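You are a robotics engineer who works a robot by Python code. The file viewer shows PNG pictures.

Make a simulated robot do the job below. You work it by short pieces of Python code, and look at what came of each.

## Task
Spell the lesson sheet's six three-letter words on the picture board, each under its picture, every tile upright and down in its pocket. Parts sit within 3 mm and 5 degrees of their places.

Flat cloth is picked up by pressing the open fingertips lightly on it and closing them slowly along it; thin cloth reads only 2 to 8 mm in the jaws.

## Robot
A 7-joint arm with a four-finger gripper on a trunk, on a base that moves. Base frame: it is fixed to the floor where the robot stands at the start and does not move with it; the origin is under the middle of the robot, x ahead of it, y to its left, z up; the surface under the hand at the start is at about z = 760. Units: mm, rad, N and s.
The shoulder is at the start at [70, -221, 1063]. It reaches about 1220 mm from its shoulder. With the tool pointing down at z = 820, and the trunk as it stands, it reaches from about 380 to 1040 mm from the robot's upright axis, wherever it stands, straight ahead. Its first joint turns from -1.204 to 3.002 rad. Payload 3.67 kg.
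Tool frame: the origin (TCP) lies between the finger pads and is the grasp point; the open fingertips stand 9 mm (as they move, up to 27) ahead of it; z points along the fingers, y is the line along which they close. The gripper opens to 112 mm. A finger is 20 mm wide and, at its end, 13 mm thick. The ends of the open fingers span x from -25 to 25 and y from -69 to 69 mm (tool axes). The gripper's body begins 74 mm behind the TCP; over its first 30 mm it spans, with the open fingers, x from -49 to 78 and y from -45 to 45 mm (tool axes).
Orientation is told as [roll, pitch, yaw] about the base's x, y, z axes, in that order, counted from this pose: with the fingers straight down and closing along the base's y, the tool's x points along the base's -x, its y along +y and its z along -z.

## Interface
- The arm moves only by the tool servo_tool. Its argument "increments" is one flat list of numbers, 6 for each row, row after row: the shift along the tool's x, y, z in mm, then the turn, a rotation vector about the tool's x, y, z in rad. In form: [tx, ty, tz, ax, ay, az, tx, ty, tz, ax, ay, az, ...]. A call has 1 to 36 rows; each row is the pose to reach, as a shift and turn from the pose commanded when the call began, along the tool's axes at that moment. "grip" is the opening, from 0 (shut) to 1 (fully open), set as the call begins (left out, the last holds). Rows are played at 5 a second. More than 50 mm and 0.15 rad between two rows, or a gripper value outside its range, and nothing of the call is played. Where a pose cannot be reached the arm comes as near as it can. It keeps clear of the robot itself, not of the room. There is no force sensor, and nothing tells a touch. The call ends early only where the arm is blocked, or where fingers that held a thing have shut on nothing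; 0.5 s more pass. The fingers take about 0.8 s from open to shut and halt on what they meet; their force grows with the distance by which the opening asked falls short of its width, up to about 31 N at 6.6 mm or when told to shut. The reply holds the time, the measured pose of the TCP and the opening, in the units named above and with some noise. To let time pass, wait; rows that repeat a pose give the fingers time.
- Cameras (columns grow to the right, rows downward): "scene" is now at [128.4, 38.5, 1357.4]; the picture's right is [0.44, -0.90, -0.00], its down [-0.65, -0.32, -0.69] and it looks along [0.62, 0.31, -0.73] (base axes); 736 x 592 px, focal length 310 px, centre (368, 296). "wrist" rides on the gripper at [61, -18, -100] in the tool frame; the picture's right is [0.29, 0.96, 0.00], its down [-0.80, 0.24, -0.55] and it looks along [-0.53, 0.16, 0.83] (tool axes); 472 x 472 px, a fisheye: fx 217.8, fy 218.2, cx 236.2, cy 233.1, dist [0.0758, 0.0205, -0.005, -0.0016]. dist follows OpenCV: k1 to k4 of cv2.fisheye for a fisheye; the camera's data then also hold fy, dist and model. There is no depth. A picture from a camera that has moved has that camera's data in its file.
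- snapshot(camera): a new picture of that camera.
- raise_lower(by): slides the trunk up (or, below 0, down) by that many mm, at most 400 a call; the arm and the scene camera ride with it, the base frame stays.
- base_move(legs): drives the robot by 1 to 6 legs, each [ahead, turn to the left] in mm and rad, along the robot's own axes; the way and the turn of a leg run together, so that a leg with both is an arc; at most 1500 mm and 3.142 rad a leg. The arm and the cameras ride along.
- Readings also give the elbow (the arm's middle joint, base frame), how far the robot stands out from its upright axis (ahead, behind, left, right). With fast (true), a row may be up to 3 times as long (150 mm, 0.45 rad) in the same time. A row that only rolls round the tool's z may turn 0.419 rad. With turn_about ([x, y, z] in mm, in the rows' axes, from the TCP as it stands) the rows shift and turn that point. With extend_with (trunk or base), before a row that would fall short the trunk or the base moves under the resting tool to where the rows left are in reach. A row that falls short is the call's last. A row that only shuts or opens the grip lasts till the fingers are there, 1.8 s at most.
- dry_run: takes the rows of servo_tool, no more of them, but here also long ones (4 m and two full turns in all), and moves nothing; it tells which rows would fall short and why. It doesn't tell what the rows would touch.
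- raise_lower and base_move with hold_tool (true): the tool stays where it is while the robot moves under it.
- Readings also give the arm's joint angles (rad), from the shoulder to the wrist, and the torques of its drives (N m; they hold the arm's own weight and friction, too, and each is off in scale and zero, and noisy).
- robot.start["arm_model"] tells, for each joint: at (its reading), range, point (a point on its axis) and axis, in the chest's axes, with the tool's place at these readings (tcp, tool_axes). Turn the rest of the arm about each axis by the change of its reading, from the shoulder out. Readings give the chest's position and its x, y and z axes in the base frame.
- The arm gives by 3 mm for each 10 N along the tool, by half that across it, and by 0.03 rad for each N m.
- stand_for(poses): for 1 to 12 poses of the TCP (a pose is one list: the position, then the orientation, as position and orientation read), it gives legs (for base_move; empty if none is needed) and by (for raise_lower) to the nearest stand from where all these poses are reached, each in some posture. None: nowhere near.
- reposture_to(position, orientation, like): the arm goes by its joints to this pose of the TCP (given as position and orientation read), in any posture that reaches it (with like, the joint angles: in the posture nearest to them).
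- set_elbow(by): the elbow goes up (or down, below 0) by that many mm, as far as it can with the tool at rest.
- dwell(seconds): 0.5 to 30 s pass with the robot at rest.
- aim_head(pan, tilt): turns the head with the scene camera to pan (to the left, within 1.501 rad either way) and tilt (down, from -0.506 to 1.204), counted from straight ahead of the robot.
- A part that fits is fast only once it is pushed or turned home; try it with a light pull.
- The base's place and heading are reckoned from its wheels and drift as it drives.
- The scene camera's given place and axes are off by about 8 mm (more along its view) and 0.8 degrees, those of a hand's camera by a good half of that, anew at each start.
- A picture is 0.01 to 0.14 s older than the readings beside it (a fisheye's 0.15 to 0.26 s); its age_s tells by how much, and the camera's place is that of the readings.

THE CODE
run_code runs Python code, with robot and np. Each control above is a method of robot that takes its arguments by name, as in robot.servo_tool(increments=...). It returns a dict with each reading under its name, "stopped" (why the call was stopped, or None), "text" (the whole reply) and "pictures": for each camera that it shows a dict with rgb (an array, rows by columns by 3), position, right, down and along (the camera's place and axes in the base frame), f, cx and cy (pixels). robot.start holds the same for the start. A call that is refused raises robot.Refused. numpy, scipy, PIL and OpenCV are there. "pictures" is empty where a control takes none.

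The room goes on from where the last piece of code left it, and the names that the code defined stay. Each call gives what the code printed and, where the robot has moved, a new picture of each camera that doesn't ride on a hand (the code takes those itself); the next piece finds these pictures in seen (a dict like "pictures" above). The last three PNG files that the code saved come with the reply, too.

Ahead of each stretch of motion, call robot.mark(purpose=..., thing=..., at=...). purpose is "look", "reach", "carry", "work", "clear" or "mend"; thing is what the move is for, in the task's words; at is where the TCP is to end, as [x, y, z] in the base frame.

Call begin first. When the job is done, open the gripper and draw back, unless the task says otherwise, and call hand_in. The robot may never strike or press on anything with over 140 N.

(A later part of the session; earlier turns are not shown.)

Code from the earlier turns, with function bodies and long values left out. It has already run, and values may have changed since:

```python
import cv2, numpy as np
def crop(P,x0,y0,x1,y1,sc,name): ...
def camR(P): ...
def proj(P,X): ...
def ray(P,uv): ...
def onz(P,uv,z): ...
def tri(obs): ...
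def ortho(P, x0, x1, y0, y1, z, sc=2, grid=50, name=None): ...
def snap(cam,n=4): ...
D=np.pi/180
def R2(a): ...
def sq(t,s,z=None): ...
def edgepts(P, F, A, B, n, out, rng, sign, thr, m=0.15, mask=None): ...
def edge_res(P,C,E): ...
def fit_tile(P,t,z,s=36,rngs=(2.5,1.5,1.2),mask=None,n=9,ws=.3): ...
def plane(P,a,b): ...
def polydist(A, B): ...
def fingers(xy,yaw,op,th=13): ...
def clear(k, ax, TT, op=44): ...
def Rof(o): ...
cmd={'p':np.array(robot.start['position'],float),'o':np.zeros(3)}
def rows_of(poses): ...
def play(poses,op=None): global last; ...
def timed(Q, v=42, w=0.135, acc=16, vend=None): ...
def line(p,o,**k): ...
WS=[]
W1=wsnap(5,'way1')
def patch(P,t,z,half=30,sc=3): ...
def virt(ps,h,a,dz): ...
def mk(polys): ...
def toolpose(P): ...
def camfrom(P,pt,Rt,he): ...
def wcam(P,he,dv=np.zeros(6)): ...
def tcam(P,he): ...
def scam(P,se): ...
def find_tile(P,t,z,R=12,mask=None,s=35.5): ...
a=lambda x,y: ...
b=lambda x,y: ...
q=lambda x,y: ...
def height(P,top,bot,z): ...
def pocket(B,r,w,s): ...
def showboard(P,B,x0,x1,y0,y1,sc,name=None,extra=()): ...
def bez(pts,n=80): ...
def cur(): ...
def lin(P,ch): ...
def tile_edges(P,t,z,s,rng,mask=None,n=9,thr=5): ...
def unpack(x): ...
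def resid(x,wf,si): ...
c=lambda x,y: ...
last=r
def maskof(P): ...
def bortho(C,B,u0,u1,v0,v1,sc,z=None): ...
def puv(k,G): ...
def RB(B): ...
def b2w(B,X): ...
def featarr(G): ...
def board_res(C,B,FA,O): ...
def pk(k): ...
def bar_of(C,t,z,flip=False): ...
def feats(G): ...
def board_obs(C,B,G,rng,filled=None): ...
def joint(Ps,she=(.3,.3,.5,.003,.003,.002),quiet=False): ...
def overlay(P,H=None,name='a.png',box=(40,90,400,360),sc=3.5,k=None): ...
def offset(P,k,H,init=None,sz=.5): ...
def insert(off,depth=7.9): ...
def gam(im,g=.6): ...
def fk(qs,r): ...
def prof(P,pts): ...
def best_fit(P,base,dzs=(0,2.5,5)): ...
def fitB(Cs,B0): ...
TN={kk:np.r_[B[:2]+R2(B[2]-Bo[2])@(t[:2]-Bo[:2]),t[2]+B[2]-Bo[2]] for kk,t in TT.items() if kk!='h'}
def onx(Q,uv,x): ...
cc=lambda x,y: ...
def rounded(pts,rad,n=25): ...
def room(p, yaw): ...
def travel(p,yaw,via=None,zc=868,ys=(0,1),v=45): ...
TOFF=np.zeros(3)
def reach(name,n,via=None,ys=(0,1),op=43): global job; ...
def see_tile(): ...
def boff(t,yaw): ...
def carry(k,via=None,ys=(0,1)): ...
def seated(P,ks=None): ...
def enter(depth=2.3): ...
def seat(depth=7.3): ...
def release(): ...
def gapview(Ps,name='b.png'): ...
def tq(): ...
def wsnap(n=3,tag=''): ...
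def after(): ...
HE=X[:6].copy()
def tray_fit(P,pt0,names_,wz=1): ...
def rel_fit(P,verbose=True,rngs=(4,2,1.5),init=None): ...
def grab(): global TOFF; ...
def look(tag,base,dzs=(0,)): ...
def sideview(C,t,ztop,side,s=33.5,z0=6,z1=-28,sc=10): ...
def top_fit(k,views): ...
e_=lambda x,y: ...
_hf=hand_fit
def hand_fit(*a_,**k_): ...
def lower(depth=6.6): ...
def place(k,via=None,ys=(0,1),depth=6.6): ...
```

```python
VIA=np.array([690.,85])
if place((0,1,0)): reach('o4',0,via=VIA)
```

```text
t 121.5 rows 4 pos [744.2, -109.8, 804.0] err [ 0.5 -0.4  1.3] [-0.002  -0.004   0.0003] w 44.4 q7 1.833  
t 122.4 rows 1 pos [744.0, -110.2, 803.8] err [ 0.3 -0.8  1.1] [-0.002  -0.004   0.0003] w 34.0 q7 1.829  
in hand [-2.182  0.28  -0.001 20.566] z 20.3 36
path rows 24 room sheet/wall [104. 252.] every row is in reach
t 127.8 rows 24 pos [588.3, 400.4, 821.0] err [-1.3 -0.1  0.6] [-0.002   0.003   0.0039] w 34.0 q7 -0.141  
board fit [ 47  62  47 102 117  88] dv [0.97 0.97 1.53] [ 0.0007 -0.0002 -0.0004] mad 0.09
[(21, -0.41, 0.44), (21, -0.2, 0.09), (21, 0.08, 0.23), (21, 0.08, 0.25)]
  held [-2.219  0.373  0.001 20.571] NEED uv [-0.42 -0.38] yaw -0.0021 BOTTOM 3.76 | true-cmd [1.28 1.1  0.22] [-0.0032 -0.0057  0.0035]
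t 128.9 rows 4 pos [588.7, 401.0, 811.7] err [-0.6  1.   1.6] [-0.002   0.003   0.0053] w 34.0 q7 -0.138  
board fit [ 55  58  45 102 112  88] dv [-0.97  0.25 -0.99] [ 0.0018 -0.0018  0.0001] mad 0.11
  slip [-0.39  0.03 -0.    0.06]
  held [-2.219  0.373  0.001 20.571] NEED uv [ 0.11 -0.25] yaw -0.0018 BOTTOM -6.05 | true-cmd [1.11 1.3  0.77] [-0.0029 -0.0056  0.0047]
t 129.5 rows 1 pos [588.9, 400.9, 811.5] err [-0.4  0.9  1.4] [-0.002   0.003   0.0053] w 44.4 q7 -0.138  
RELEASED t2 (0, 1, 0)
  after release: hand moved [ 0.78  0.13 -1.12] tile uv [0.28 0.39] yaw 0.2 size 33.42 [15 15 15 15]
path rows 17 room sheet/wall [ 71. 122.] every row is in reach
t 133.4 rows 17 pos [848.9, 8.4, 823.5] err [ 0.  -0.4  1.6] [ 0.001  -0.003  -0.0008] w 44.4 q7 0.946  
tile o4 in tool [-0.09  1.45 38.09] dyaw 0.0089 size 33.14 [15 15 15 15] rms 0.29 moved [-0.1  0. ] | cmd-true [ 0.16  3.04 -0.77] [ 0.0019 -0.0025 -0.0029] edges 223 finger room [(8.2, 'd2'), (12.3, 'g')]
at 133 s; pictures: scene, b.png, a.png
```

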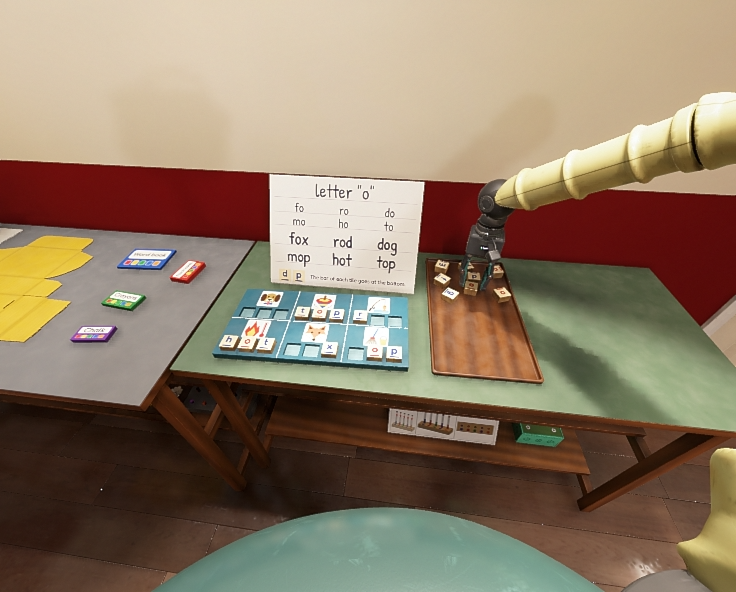

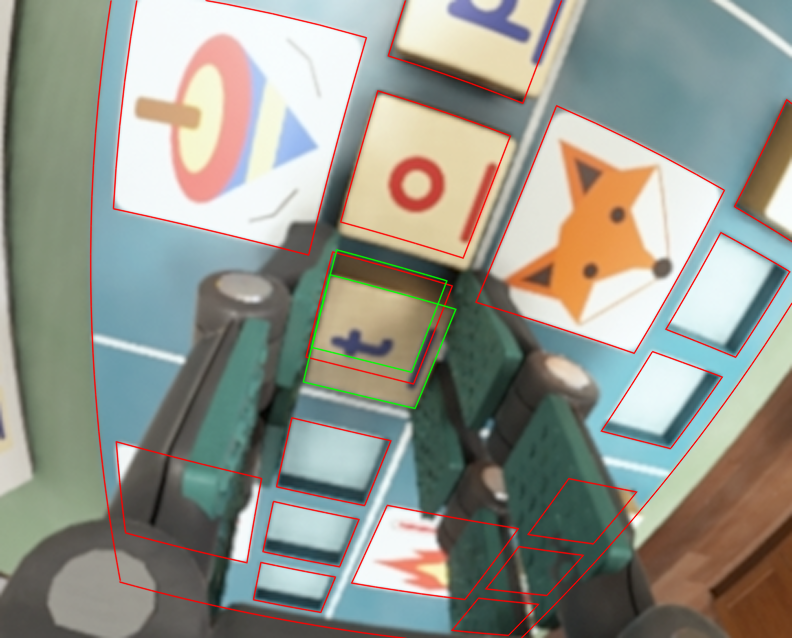

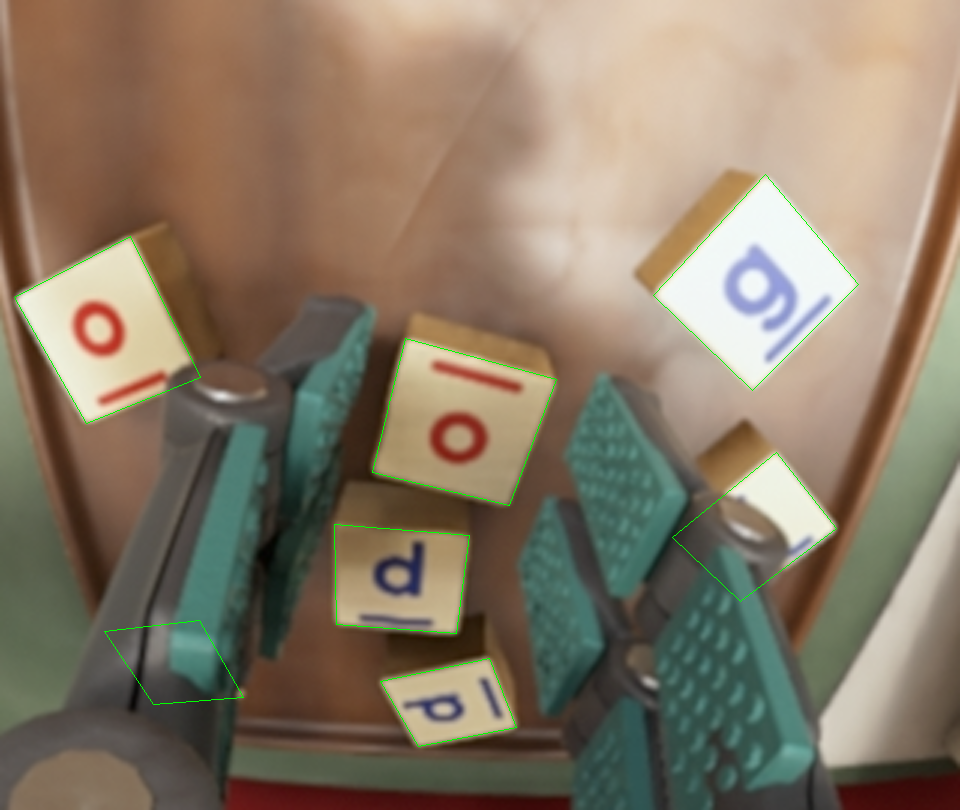

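```python
C=job['C']; print('sheet foot corner (old frame)',onz(wcam(W1,HE),q(421,576),761),' side foot now',onz(C,np.array([e_(818,735),e_(957,465)]),761))
if place((0,0,1),via=VIA): reach('f',2,via=np.array([690.,60]))
```

```text
sheet foot corner (old frame) [790.14014149 147.95520989 761.        ]  side foot now [[947.90525977 197.9220981  761.        ]
 [820.82749132 163.12273932 761.        ]]
t 134.6 rows 4 pos [848.3, 10.6, 804.5] err [-0.1  0.6  0.7] [ 0.003  -0.006  -0.0007] w 44.4 q7 0.948  
t 135.3 rows 1 pos [848.5, 11.1, 805.0] err [0.1 1.1 1.2] [ 0.003  -0.006   0.0013] w 34.3 q7 0.944  
in hand [-1.008  0.117 -0.001 20.917] z 20.85 187
path rows 19 room sheet/wall [ 71. 122.] every row is in reach
t 139.6 rows 19 pos [560.0, 501.2, 822.4] err [-1.8 -1.1  0.8] [-0.001   0.     -0.0023] w 34.3 q7 1.307  
board fit [ 16  28  17 127 151  77] dv [-0.49  3.83  0.05] [ 0.0031 -0.0013  0.001 ] mad 0.09
[(21, -0.03, 0.11), (15, -0.65, 0.6), (21, -0.24, 0.1), (21, -0.11, 0.11)]
  held [-1.145  0.024  0.002 20.888] NEED uv [-1.31 -0.26] yaw 0.0051 BOTTOM 5.11 | true-cmd [0.5  2.18 0.71] [-0.0004 -0.0006 -0.0032]
t 140.6 rows 5 pos [560.1, 501.7, 812.5] err [-0.5 -0.   2.6] [0.     0.001  0.0011] w 34.3 q7 1.304  
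board fit [ 15  27  14  97 146  78] dv [-0.69  3.61 -0.4 ] [0.0003 0.0002 0.0003] mad 0.09
  slip [-0.27  0.03  0.    0.01]
  held [-1.145  0.024  0.002 20.888] NEED uv [0.18 0.41] yaw -0.0035 BOTTOM -4.26 | true-cmd [0.47 1.79 3.05] [-0.0019  0.0002  0.0018]
at 141 s; pictures: scene, b.png
```

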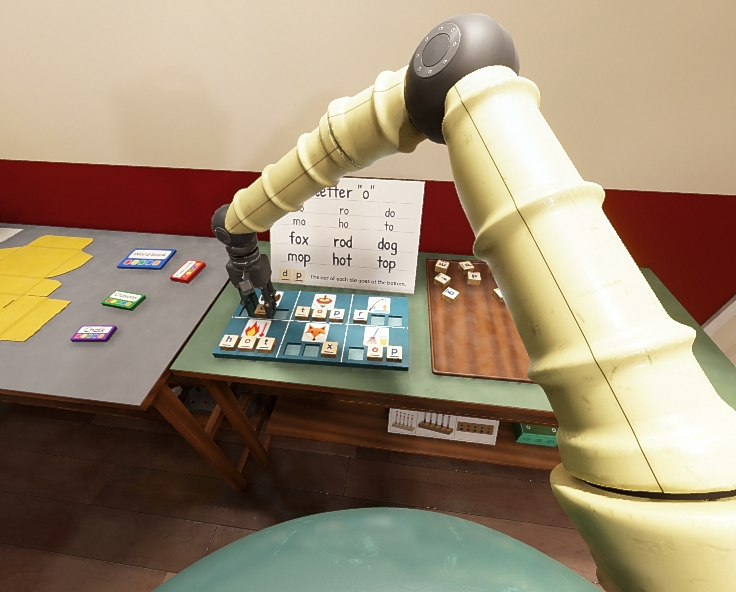

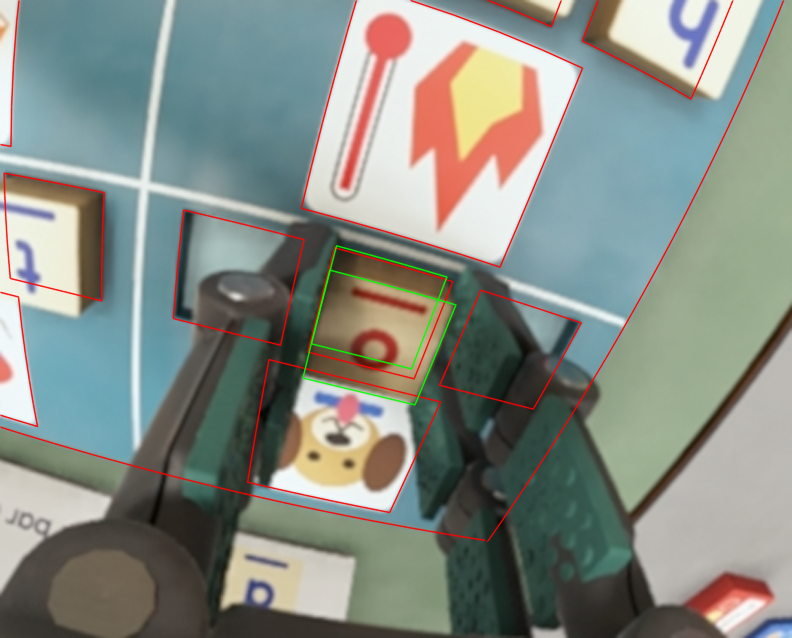

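```python
tq(); look('down',cmd['p']+job['o'],(0,-2.5))
if job['h']<-3.5: release(); after(); tq(); crop(gam(WS[-1]['rgb'],.8),140,130,320,280,5,'a.png')
```

```text
torques [41.55, 11.6, 11.39, -9.61, -0.39, 0.38, 0.04] chest z 1064.0
board fit [ 15  28  14  97 146  78] dv [-0.68  3.62 -0.41] [0.0001 0.0001 0.0002] mad 0.09
  slip [-0.24  0.03  0.    0.02]
  held [-1.145  0.024  0.002 20.888] NEED uv [0.17 0.41] yaw -0.0033 BOTTOM -4.27 | true-cmd [0.48 1.8  3.04] [-0.0022  0.0001  0.0016]
t 141.5 rows 1 pos [558.8, 501.1, 810.1] err [-1.8 -0.6  0.2] [0.002  0.001  0.0011] w 44.3 q7 1.306  
RELEASED o4 (0, 0, 1)
  after release: hand moved [-0.8  -0.07 -3.29] tile uv [0.19 0.17] yaw 0.0 size 33.16 [ 0 10 15 15]
  torques [43.87, 12.48, 12.12, -10.15, -0.2, 0.22, 0.01] chest z 1063.9
at 142 s; pictures: scene, b.png, a.png
```

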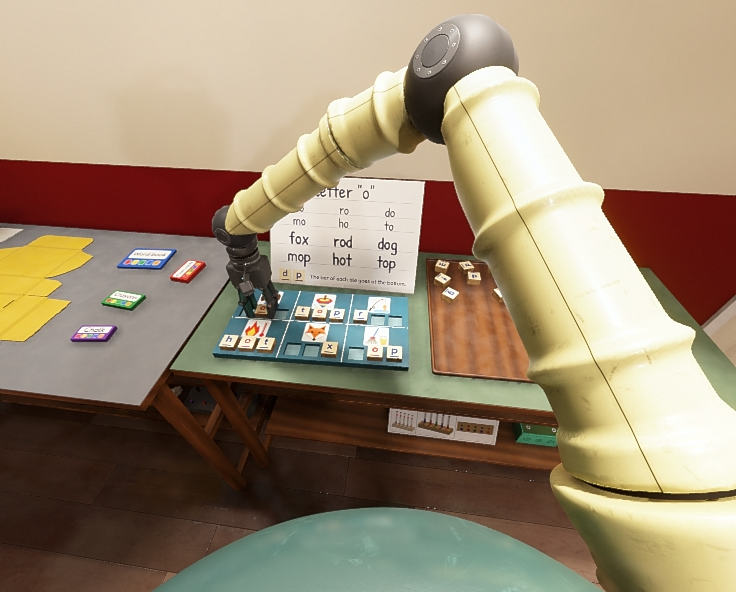

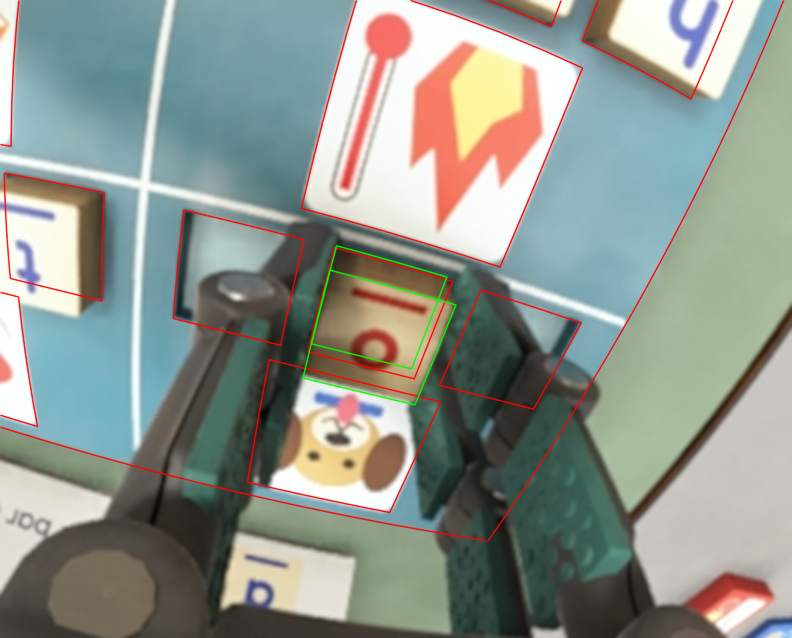

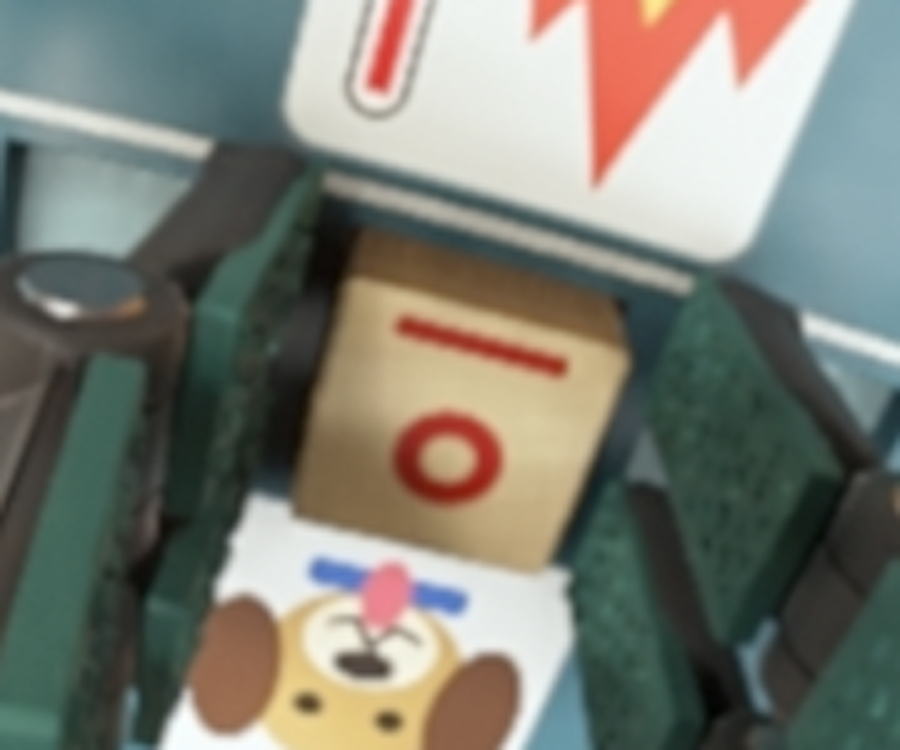

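```python
SH0=np.array([787.,155]); SHA=14.5*D
def place(k,via=None,ys=(0,1),depth=6.8):
    grab(); carry(k,via,ys); lower(depth)
    if job['h']<-3.6 and job['P']['mad']<.26: release(); after(); return True
reach('f',2,via=np.array([690.,55]))
```

```text
path rows 18 room sheet/wall [15. 96.] every row is in reach
t 145.6 rows 18 pos [852.3, 92.1, 823.7] err [-1.1 -0.1  1.3] [-0.005   0.002   0.0018] w 44.3 q7 -0.038  
tile f in tool [-0.04 -0.87 39.8 ] dyaw -0.0071 size 33.71 [15  6 15  0] rms 0.19 moved [ 0.8 -0.4] | cmd-true [ 0.1   2.28 -2.02] [-0.0032 -0.0015 -0.0004] edges 175 finger room [(5.1, 'm'), (9.8, 'g')]
at 146 s; pictures: scene, a.png
```

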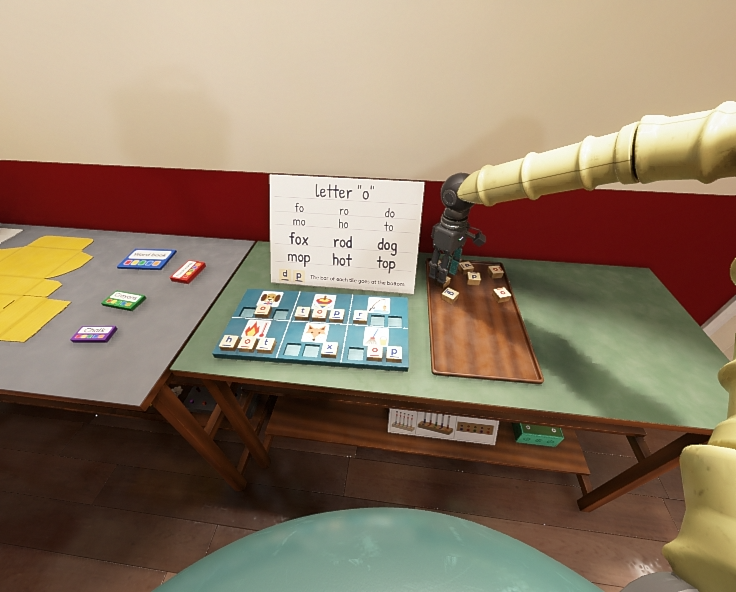

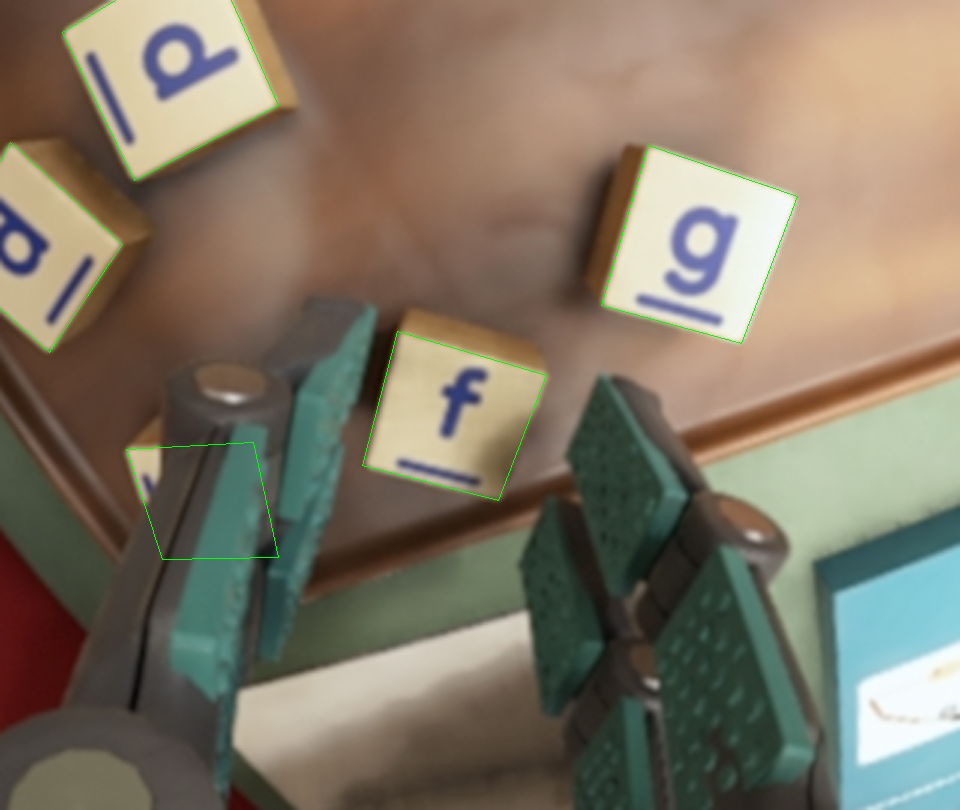

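```python
def dr(ps): return robot.dry_run(increments=rows_of([(np.array(p[:3],float),[0,0,p[3]*D]) for p in ps]))['text']
m0=pk((1,2,0)); r1=pk((0,2,1)); f0=pk((1,1,0))
print(dr([[853,92,868,65],[690,80,868,110],[*f0[:2],868,195],[*f0[:2],810,195]]))
print(dr([[919,102,868,83],[690,80,868,0],[*m0[:2],868,-74.6],[*m0[:2],810,-74.6]]))
print(dr([[919,102,868,83],[690,80,868,180],[*m0[:2],868,285.4],[*m0[:2],810,285.4]]))
print(dr([[951,-54,868,28],[690,80,868,-30],[*r1[:2],868,-74.6],[*r1[:2],810,-74.6]]))
print(dr([[919,102,868,83],[690,80,868,0],[*m0[:2],868,-80],[*m0[:2],810,-80]]))
print(dr([[951,-54,868,28],[690,80,868,-30],[*r1[:2],868,-80],[*r1[:2],810,-80]]))
```

```text
every row is in reach
every row is in reach
every row is in reach
every row is in reach
every row is in reach
every row is in reach
at 146 s; pictures: scene
```

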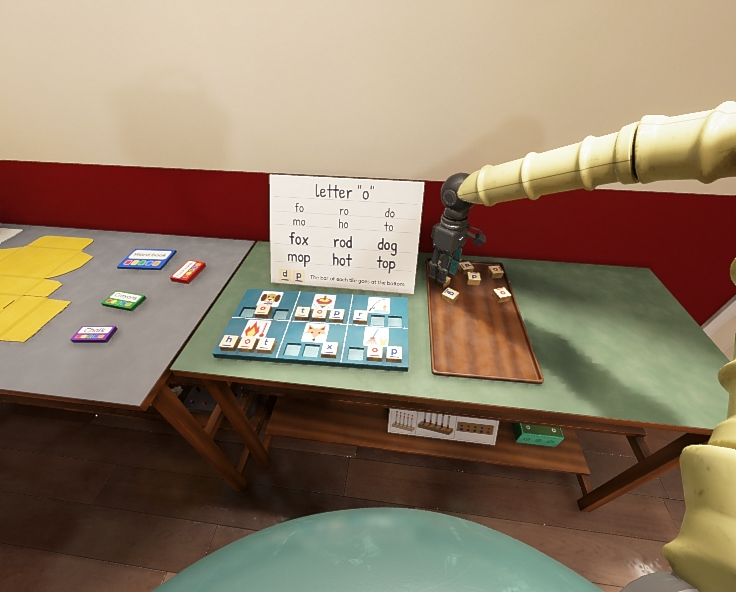

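```python
V2=np.array([700.,55])
place((1,1,0),via=V2)
```

```text
t 146.6 rows 4 pos [854.7, 92.2, 803.5] err [0.5 0.9 0.9] [-0.005  0.002  0.007] w 44.3 q7 -0.038  
t 147.5 rows 1 pos [854.1, 92.0, 805.2] err [-0.1  0.7  2.6] [-0.002  0.001 -0.002] w 34.3 q7 -0.03  
in hand [ 0.725  0.067  0.005 19.614] z 19.61 148
path rows 21 room sheet/wall [16. 95.] every row is in reach
t 152.2 rows 21 pos [482.3, 372.9, 819.9] err [-0.8 -0.3  0.4] [0.004  0.003  0.0012] w 34.3 q7 -1.422  
board fit [ 23  33  25 111 157   6] dv [ 0.58  1.29 -2.04] [ 0.0006  0.0022 -0.0002] mad 0.09
[(21, 0.17, 0.13), (21, 0.15, 0.4), (18, -0.33, 0.46), (19, -0.12, 0.12)]
  held [ 0.756  0.134  0.004 19.622] NEED uv [-0.31 -1.6 ] yaw 0.0049 BOTTOM 2.65 | true-cmd [ 0.81  2.36 -0.97] [-0.0017 -0.0009 -0.0009]
t 153.5 rows 5 pos [483.4, 370.6, 811.4] err [ 0.2 -1.   1.3] [0.004  0.003  0.0058] w 34.3 q7 -1.428  
board fit [ 11  28  22 105 154   1] dv [ 1.05  1.68 -0.99] [-0.0003  0.0003 -0.0012] mad 0.09
  slip [-0.07  0.02 -0.    0.03]
  held [ 0.756  0.134  0.004 19.622] NEED uv [-0.32  0.18] yaw -0.0034 BOTTOM -4.88 | true-cmd [1.14 2.23 0.95] [-0.001  -0.0015  0.004 ]
t 154.0 rows 1 pos [483.7, 370.4, 811.2] err [ 0.5 -1.2  1.1] [0.004  0.001  0.0038] w 44.4 q7 -1.428  
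RELEASED f (1, 1, 0)
  after release: hand moved [ 0.34 -0.18 -1.46] tile uv [-0.13 -0.9 ] yaw -0.1 size 33.93 [15  8 15 15]
at 154 s; pictures: scene, b.png
```

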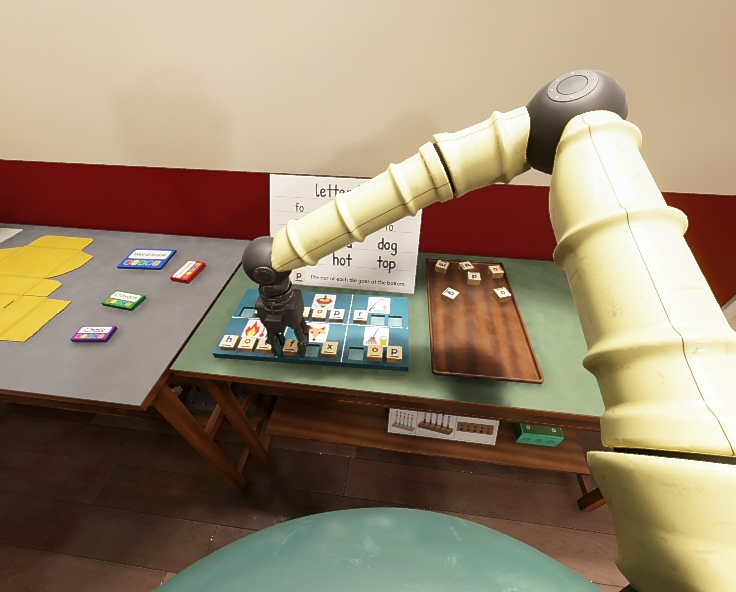

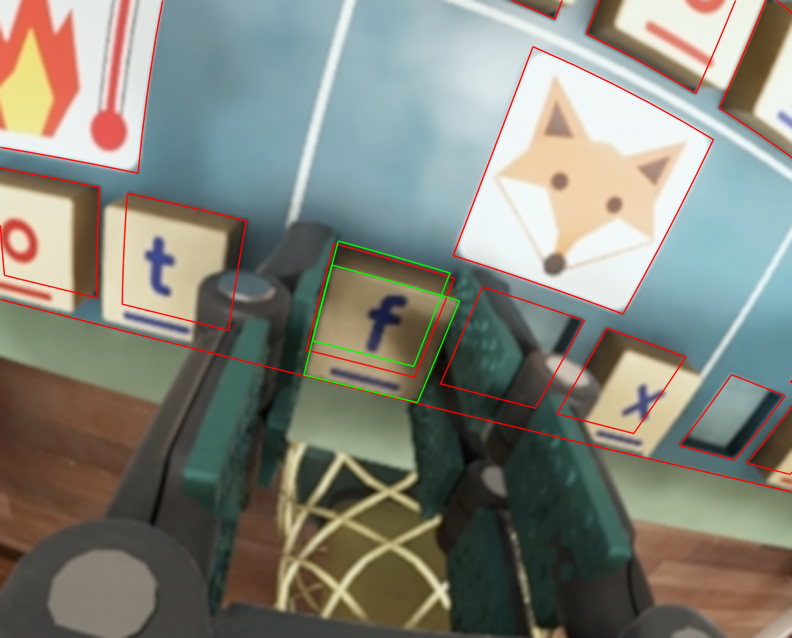

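```python
reach('m',-1,via=np.array([715.,25]),ys=(0,.85))
```

```text
path rows 20 room sheet/wall [20. 29.] every row is in reach
t 158.3 rows 20 pos [919.0, 103.9, 824.2] err [-0.4 -0.5  2.2] [-0.002   0.      0.0041] w 44.4 q7 -0.473  
tile m in tool [-0.4   1.14 42.68] dyaw -0.0001 size 33.5 [ 5 13 15 15] rms 0.22 moved [-0.3  0. ] | cmd-true [-0.77  2.6  -5.3 ] [-0.0044  0.0004  0.0008] edges 174 finger room [(17.9, 'd1'), (52.5, 'd2')]
at 158 s; pictures: scene, a.png
```

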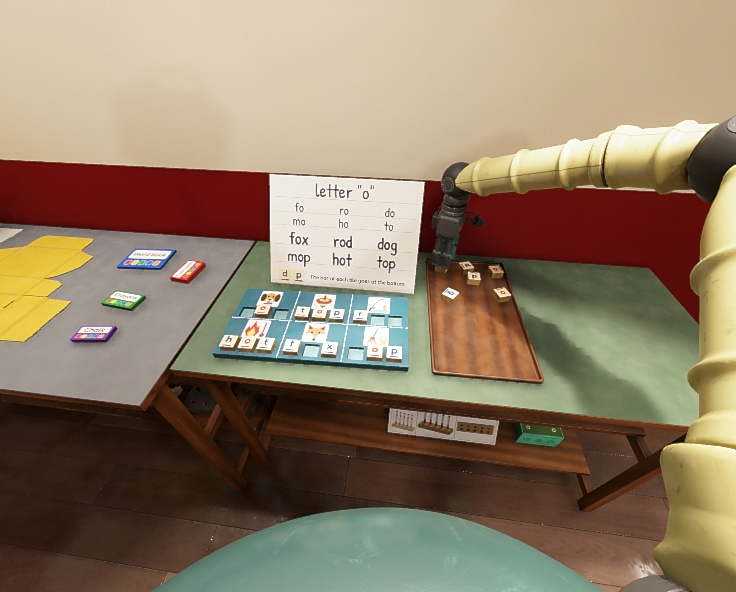

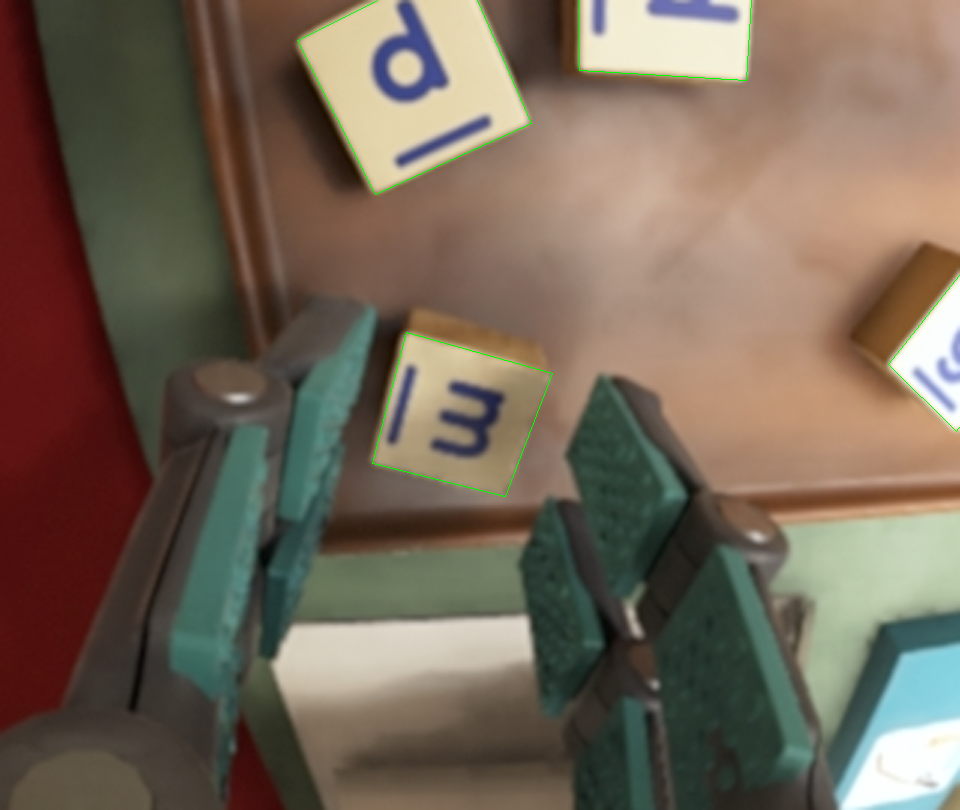

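```python
see_tile(); print(last['joint angles'],last['chest position'],last['elbow'])
GZ=21.2 if job['toff'][2]<-4 else 20.
place((1,2,0),via=np.array([715.,45]),ys=(.05,1)); GZ=20.; TOFF[2]=-2
```

```text
tile m in tool [-0.38  1.14 42.64] dyaw 0.0003 size 33.49 [ 5 12 15 15] rms 0.22 moved [-0.3  0. ] | cmd-true [-0.76  2.57 -5.27] [-0.005   0.0004  0.0008] edges 174 finger room [(17.9, 'd1'), (52.5, 'd2')]
[2.018, 0.609, 0.764, 1.41, -1.084, -1.14, -0.473] [0.9, -0.3, 1064.0] [642.5, -245.3, 1229.5]
t 159.4 rows 4 pos [918.9, 103.5, 802.1] err [ 0.5 -0.9  1.6] [-0.002  -0.002   0.0048] w 44.4 q7 -0.473  
t 160.5 rows 1 pos [919.4, 104.5, 803.3] err [1.  0.1 2.8] [-0.002  -0.002   0.0048] w 34.4 q7 -0.473  
in hand [ 0.021  0.256  0.002 18.912] z 18.89 132
path rows 25 room sheet/wall [20. 30.] every row is in reach
t 166.0 rows 25 pos [524.6, 228.2, 818.8] err [ 0.1 -0.9 -0.3] [ 0.003  -0.002   0.0034] w 34.1 q7 2.616  
board fit [ 25  13  30  75 131  35] dv [-1.25  1.59  0.12] [-0.002   0.0009 -0.0024] mad 0.09
[(21, -0.04, 0.22), (21, -0.18, 0.21), (21, -0.19, 0.17), (21, -0.13, 0.13)]
  held [-0.09   0.132  0.004 18.917] NEED uv [-0.39  0.86] yaw 0.0009 BOTTOM 3.84 | true-cmd [ 0.62  0.45 -0.05] [-0.0025  0.0007  0.0028]
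t 167.1 rows 4 pos [524.6, 228.4, 809.9] err [ 0.7 -1.4  1.4] [ 0.003  -0.002   0.0028] w 34.1 q7 2.616  
board fit [ 22  12  26  66 113  23] dv [-0.33  2.2  -1.81] [-0.0062  0.      0.0005] mad 0.09
  slip [-0.19  0.03 -0.    0.05]
  held [-0.09   0.132  0.004 18.917] NEED uv [-0.08 -0.84] yaw -0.0001 BOTTOM -6.23 | true-cmd [0.44 1.34 0.52] [-0.0041 -0.0001  0.0032]
t 167.7 rows 1 pos [524.7, 228.3, 809.7] err [ 0.8 -1.5  1.2] [ 0.003  -0.002   0.0028] w 44.4 q7 2.616  
RELEASED m (1, 2, 0)
  after release: hand moved [ 0.28 -0.26 -0.16] tile uv [0.6  0.08] yaw 0.1 size 33.71 [15 15 15 15]
at 168 s; pictures: scene, a.png, b.png
```

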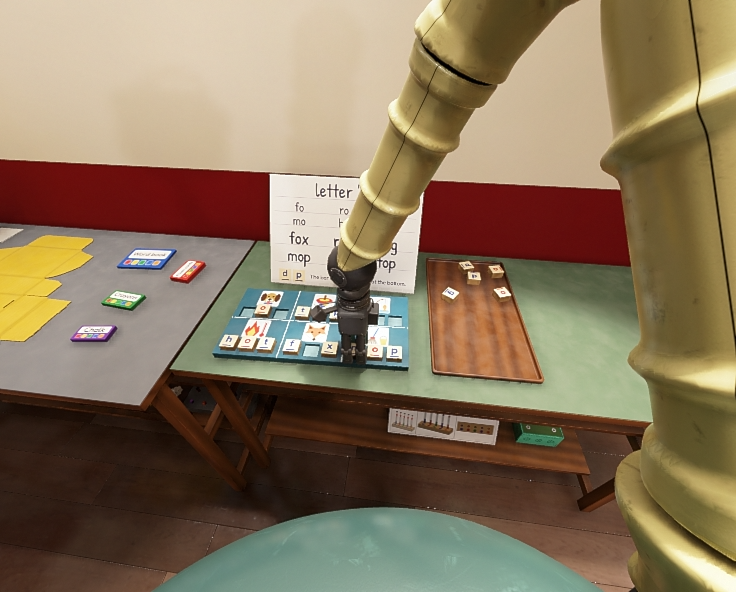

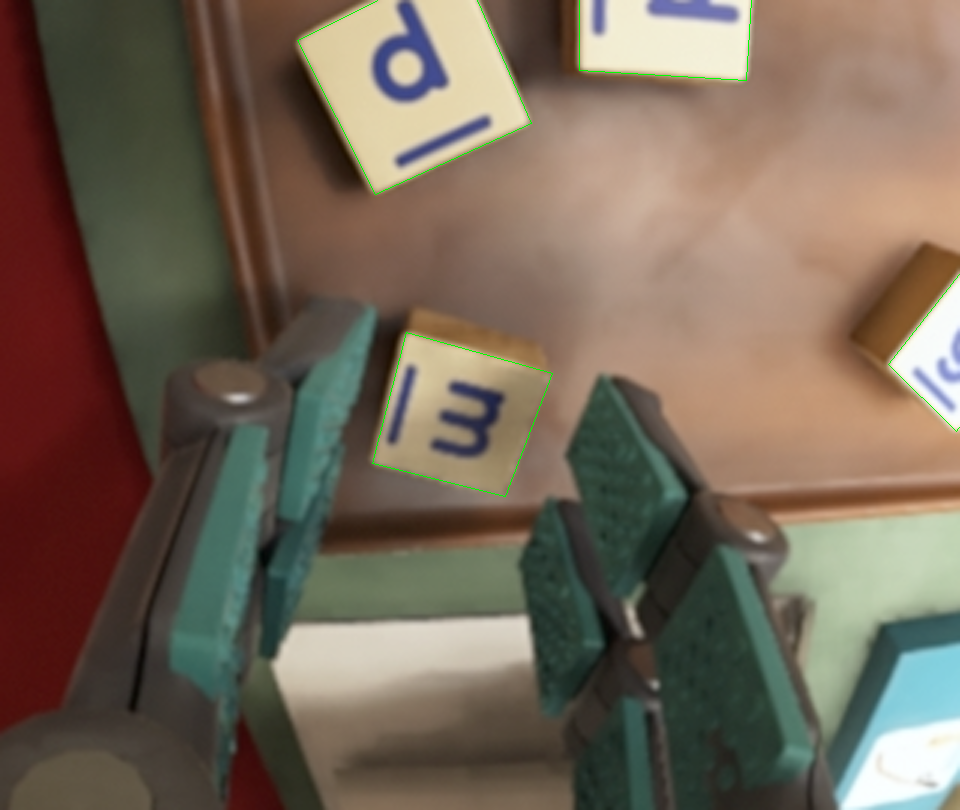

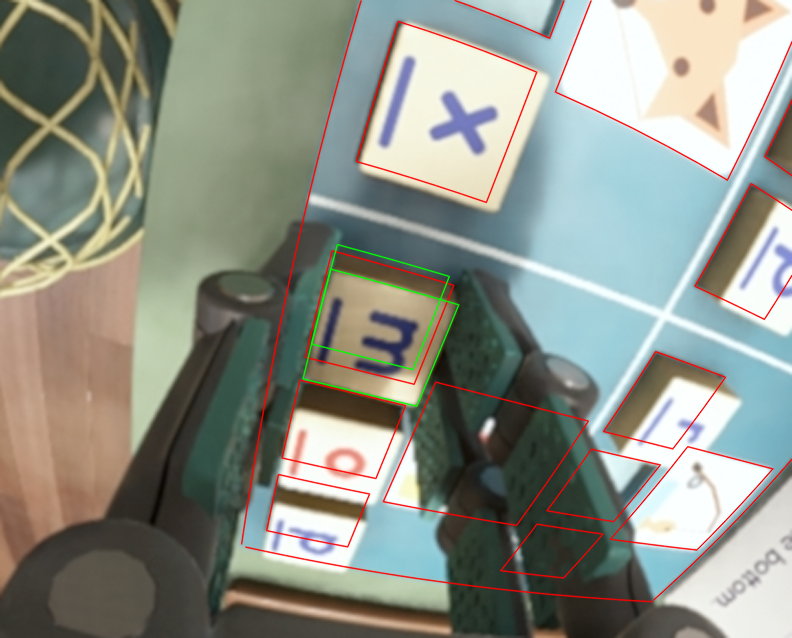

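```python
reach('g',1,via=np.array([670.,90]))
```

```text
path rows 12 room sheet/wall [ 44. 158.] every row is in reach
t 170.6 rows 12 pos [797.6, 60.7, 824.0] err [0.4 0.9 2.4] [ 0.005  -0.001   0.0017] w 44.4 q7 1.405  
tile g in tool [ 0.07 -1.57 38.23] dyaw 0.0036 size 33.6 [ 0 15 15  9] rms 0.12 moved [ 0.  -0.1] | cmd-true [-0.98  1.05 -1.23] [ 0.0004  0.0003 -0.0005] edges 33 finger room [(62.2, 'd2'), (80.7, 'o5')]
at 171 s; pictures: scene, a.png
```

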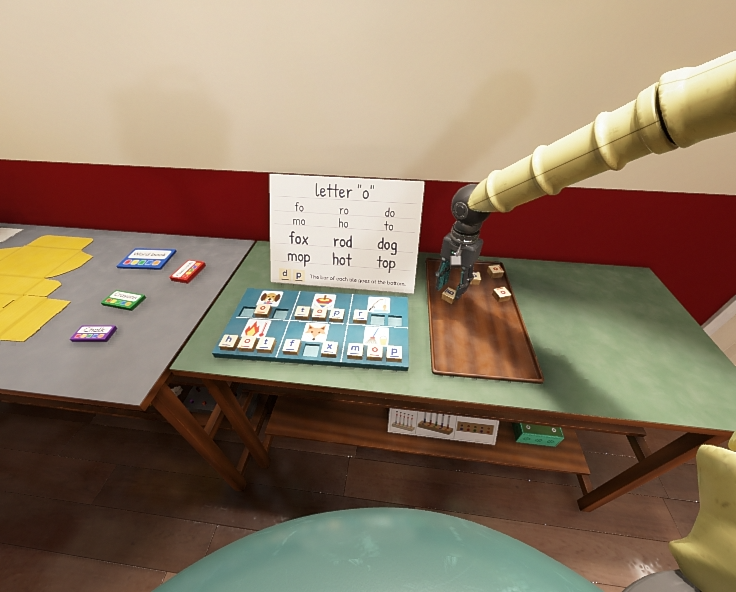

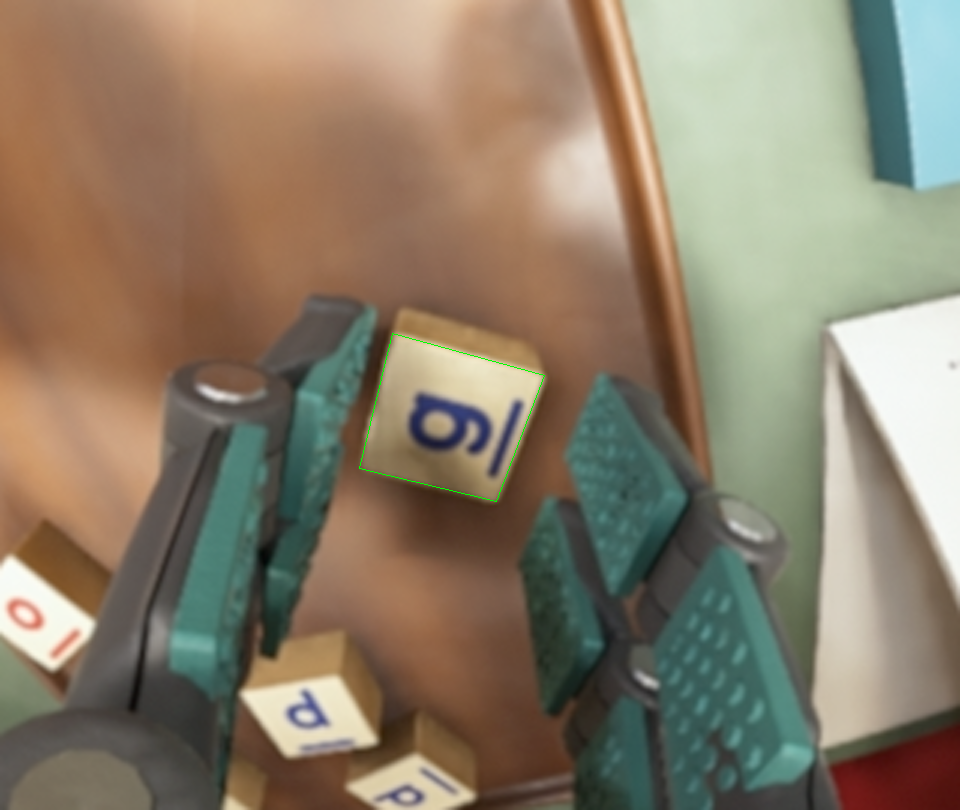

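```python
if place((0,0,2),via=np.array([680.,90])): reach('d1',1,via=np.array([710.,60]),ys=(0,.9))
```

```text
t 171.7 rows 4 pos [795.8, 58.3, 804.6] err [-0.2 -0.1  1.2] [ 0.005  -0.001  -0.0019] w 44.4 q7 1.421  
t 172.4 rows 1 pos [795.4, 58.3, 804.2] err [-0.6 -0.1  0.8] [ 0.005  -0.001   0.0001] w 34.0 q7 1.417  
in hand [-2.334  0.241  0.002 20.8  ] z 20.3 0
path rows 20 room sheet/wall [ 44. 160.] every row is in reach
t 176.9 rows 20 pos [573.3, 459.7, 823.9] err [-0.3  1.3  3.2] [-0.006   0.001   0.0049] w 34.0 q7 -0.127  
board fit [ 29  20  28  95 114  95] dv [ 0.18  2.3  -1.68] [-0.0012  0.001   0.0012] mad 0.11
[(21, -0.35, 0.42), (21, -0.54, 0.12), (21, 0.06, 0.15), (21, -0.09, 0.17)]
  held [-2.525  0.369  0.002 21.292] NEED uv [-0.74 -1.65] yaw -0.0025 BOTTOM 3.63 | true-cmd [1.32 2.37 0.49] [ 0.0012 -0.0059  0.0042]
t 178.2 rows 5 pos [572.6, 456.9, 812.9] err [-0.7  0.3  2.6] [-0.006  -0.001   0.0066] w 34.0 q7 -0.126  
board fit [ 31  19  29  97 112  88] dv [ 0.59  1.88 -0.14] [-0.0016 -0.0012  0.0005] mad 0.12
  slip [-0.45 -0.05 -0.    0.07]
  held [-2.525  0.369  0.002 21.292] NEED uv [-0.5   0.53] yaw -0.0021 BOTTOM -6.25 | true-cmd [1.91 1.98 1.05] [ 0.0014 -0.0064  0.0055]
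t 178.7 rows 1 pos [572.8, 456.8, 812.5] err [-0.5  0.2  2.2] [-0.006  -0.001   0.0066] w 44.1 q7 -0.126  
RELEASED g (0, 0, 2)
  after release: hand moved [ 0.39 -0.29 -0.88] tile uv [ 0.4  -0.33] yaw -0.2 size 33.36 [15 15 15 15]
path rows 19 room sheet/wall [51. 28.] every row is in reach
t 183.0 rows 19 pos [938.4, 34.3, 823.2] err [-0.3  0.   1.2] [0.001  0.002  0.0027] w 44.1 q7 0.271  
tile d1 in tool [-0.85 -0.29 40.25] dyaw -0.0039 size 33.48 [ 0 15 15 15] rms 0.09 moved [ 0.1 -0.1] | cmd-true [ 0.03  2.1  -2.86] [0.0012 0.0014 0.001 ] edges 124 finger room [(11.9, 'd2'), (26.4, 'o6')]
at 183 s; pictures: scene, b.png, a.png
```

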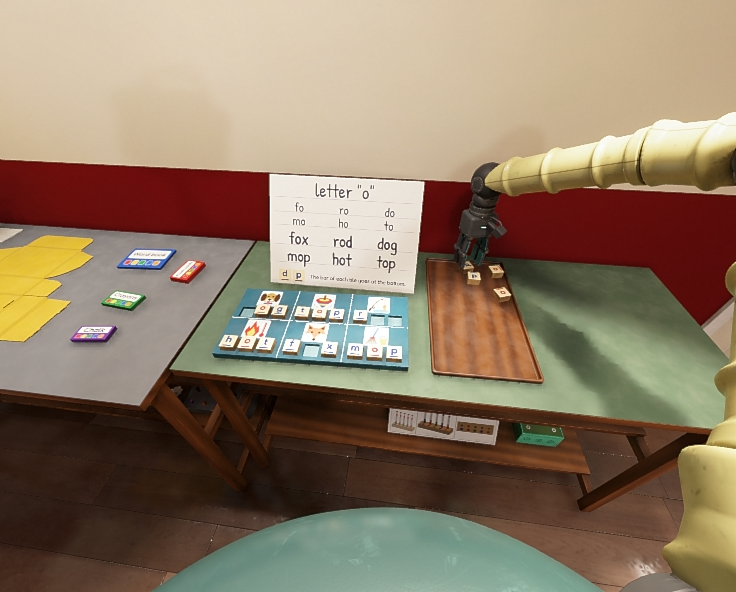

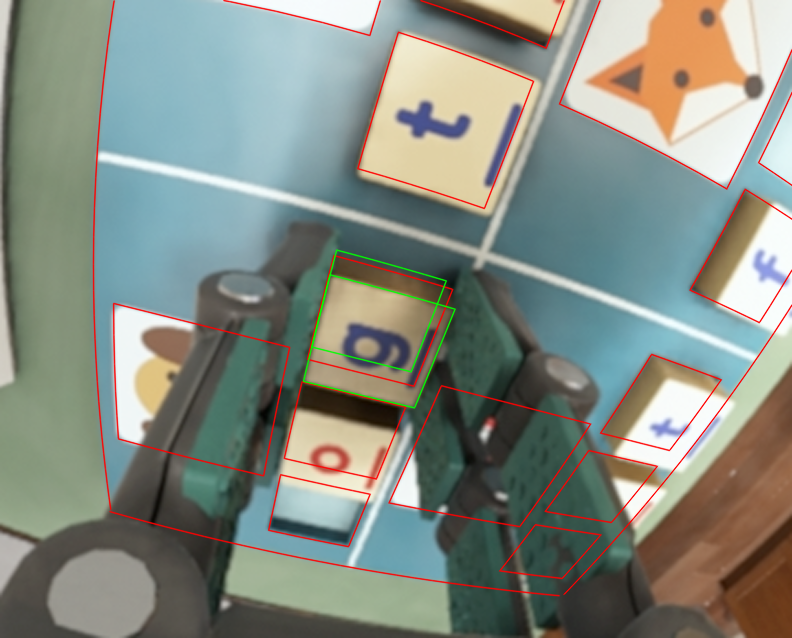

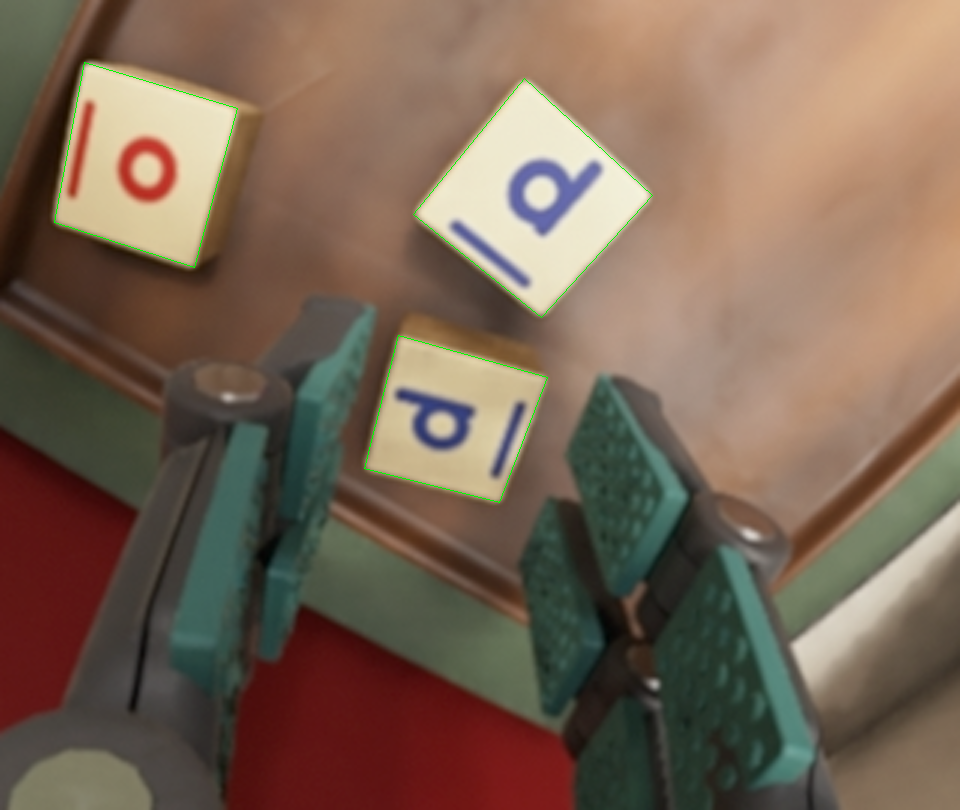

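```python
TN['d2'][2]%=2*np.pi
if place((0,0,0),via=np.array([710.,60]),ys=(.1,1)): reach('d2',-1,via=np.array([700.,70]))
```

```text
t 184.3 rows 4 pos [938.9, 34.3, 804.4] err [-0.3  0.2  2.7] [ 0.002  -0.006  -0.0024] w 44.1 q7 0.283  
t 185.0 rows 1 pos [939.4, 34.6, 804.7] err [0.2 0.5 3. ] [ 0.002  -0.006  -0.0024] w 34.5 q7 0.281  
in hand [-0.748  0.292 -0.002 20.851] z 20.22 88
path rows 21 room sheet/wall [52. 27.] every row is in reach
t 189.7 rows 21 pos [548.4, 546.2, 822.6] err [-1.3  1.3  1.8] [-0.002   0.     -0.0031] w 34.3 q7 -0.147  
board fit [ 0  5  0 92 70 63] dv [ 0.53  3.97 -1.51] [-0.0024 -0.0023  0.0009] mad 0.1
[(21, -0.45, 0.28), (21, -0.39, 0.18), (21, -0.0, 0.18), (21, 0.1, 0.15)]
  held [-0.679  0.288 -0.002 20.689] NEED uv [-0.19 -1.54] yaw 0.0012 BOTTOM 4.53 | true-cmd [0.72 3.04 0.75] [-0.0032 -0.0032 -0.0029]
t 191.0 rows 5 pos [549.0, 544.4, 812.1] err [-0.9  1.   2.7] [0.002 0.    0.004] w 34.3 q7 -0.148  
board fit [ 0  0  0 90 68 58] dv [ 0.5   1.48 -1.43] [-0.0006 -0.0018  0.0014] mad 0.09
  slip [-0.42 -0.01 -0.    0.07]
  held [-0.679  0.288 -0.002 20.689] NEED uv [-0.56 -0.11] yaw -0.0067 BOTTOM -6.26 | true-cmd [1.23 3.25 1.29] [-0.0022 -0.0033  0.0041]
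t 191.8 rows 1 pos [548.7, 543.4, 811.5] err [-1.2  0.   2.1] [0.002 0.    0.004] w 44.3 q7 -0.148  
RELEASED d1 (0, 0, 0)
  after release: hand moved [ 0.97 -1.03 -2.02] tile uv [0.31 0.44] yaw 0.3 size 33.35 [15 15 15 15]
path rows 20 room sheet/wall [64. 76.] every row is in reach
t 196.2 rows 20 pos [895.6, 7.9, 824.4] err [-0.2  0.8  3. ] [-0.001  -0.002  -0.0003] w 44.3 q7 -0.784  
tile d2 in tool [-0.39 -0.5  38.55] dyaw 0.0008 size 33.38 [15 15  0 15] rms 0.19 moved [0.2 0.1] | cmd-true [-0.07  2.27 -1.79] [ 0.0001 -0.0002 -0.0016] edges 122 finger room [(25.5, 'o5'), (26.3, 'o6')]
at 196 s; pictures: scene, b.png, a.png
```

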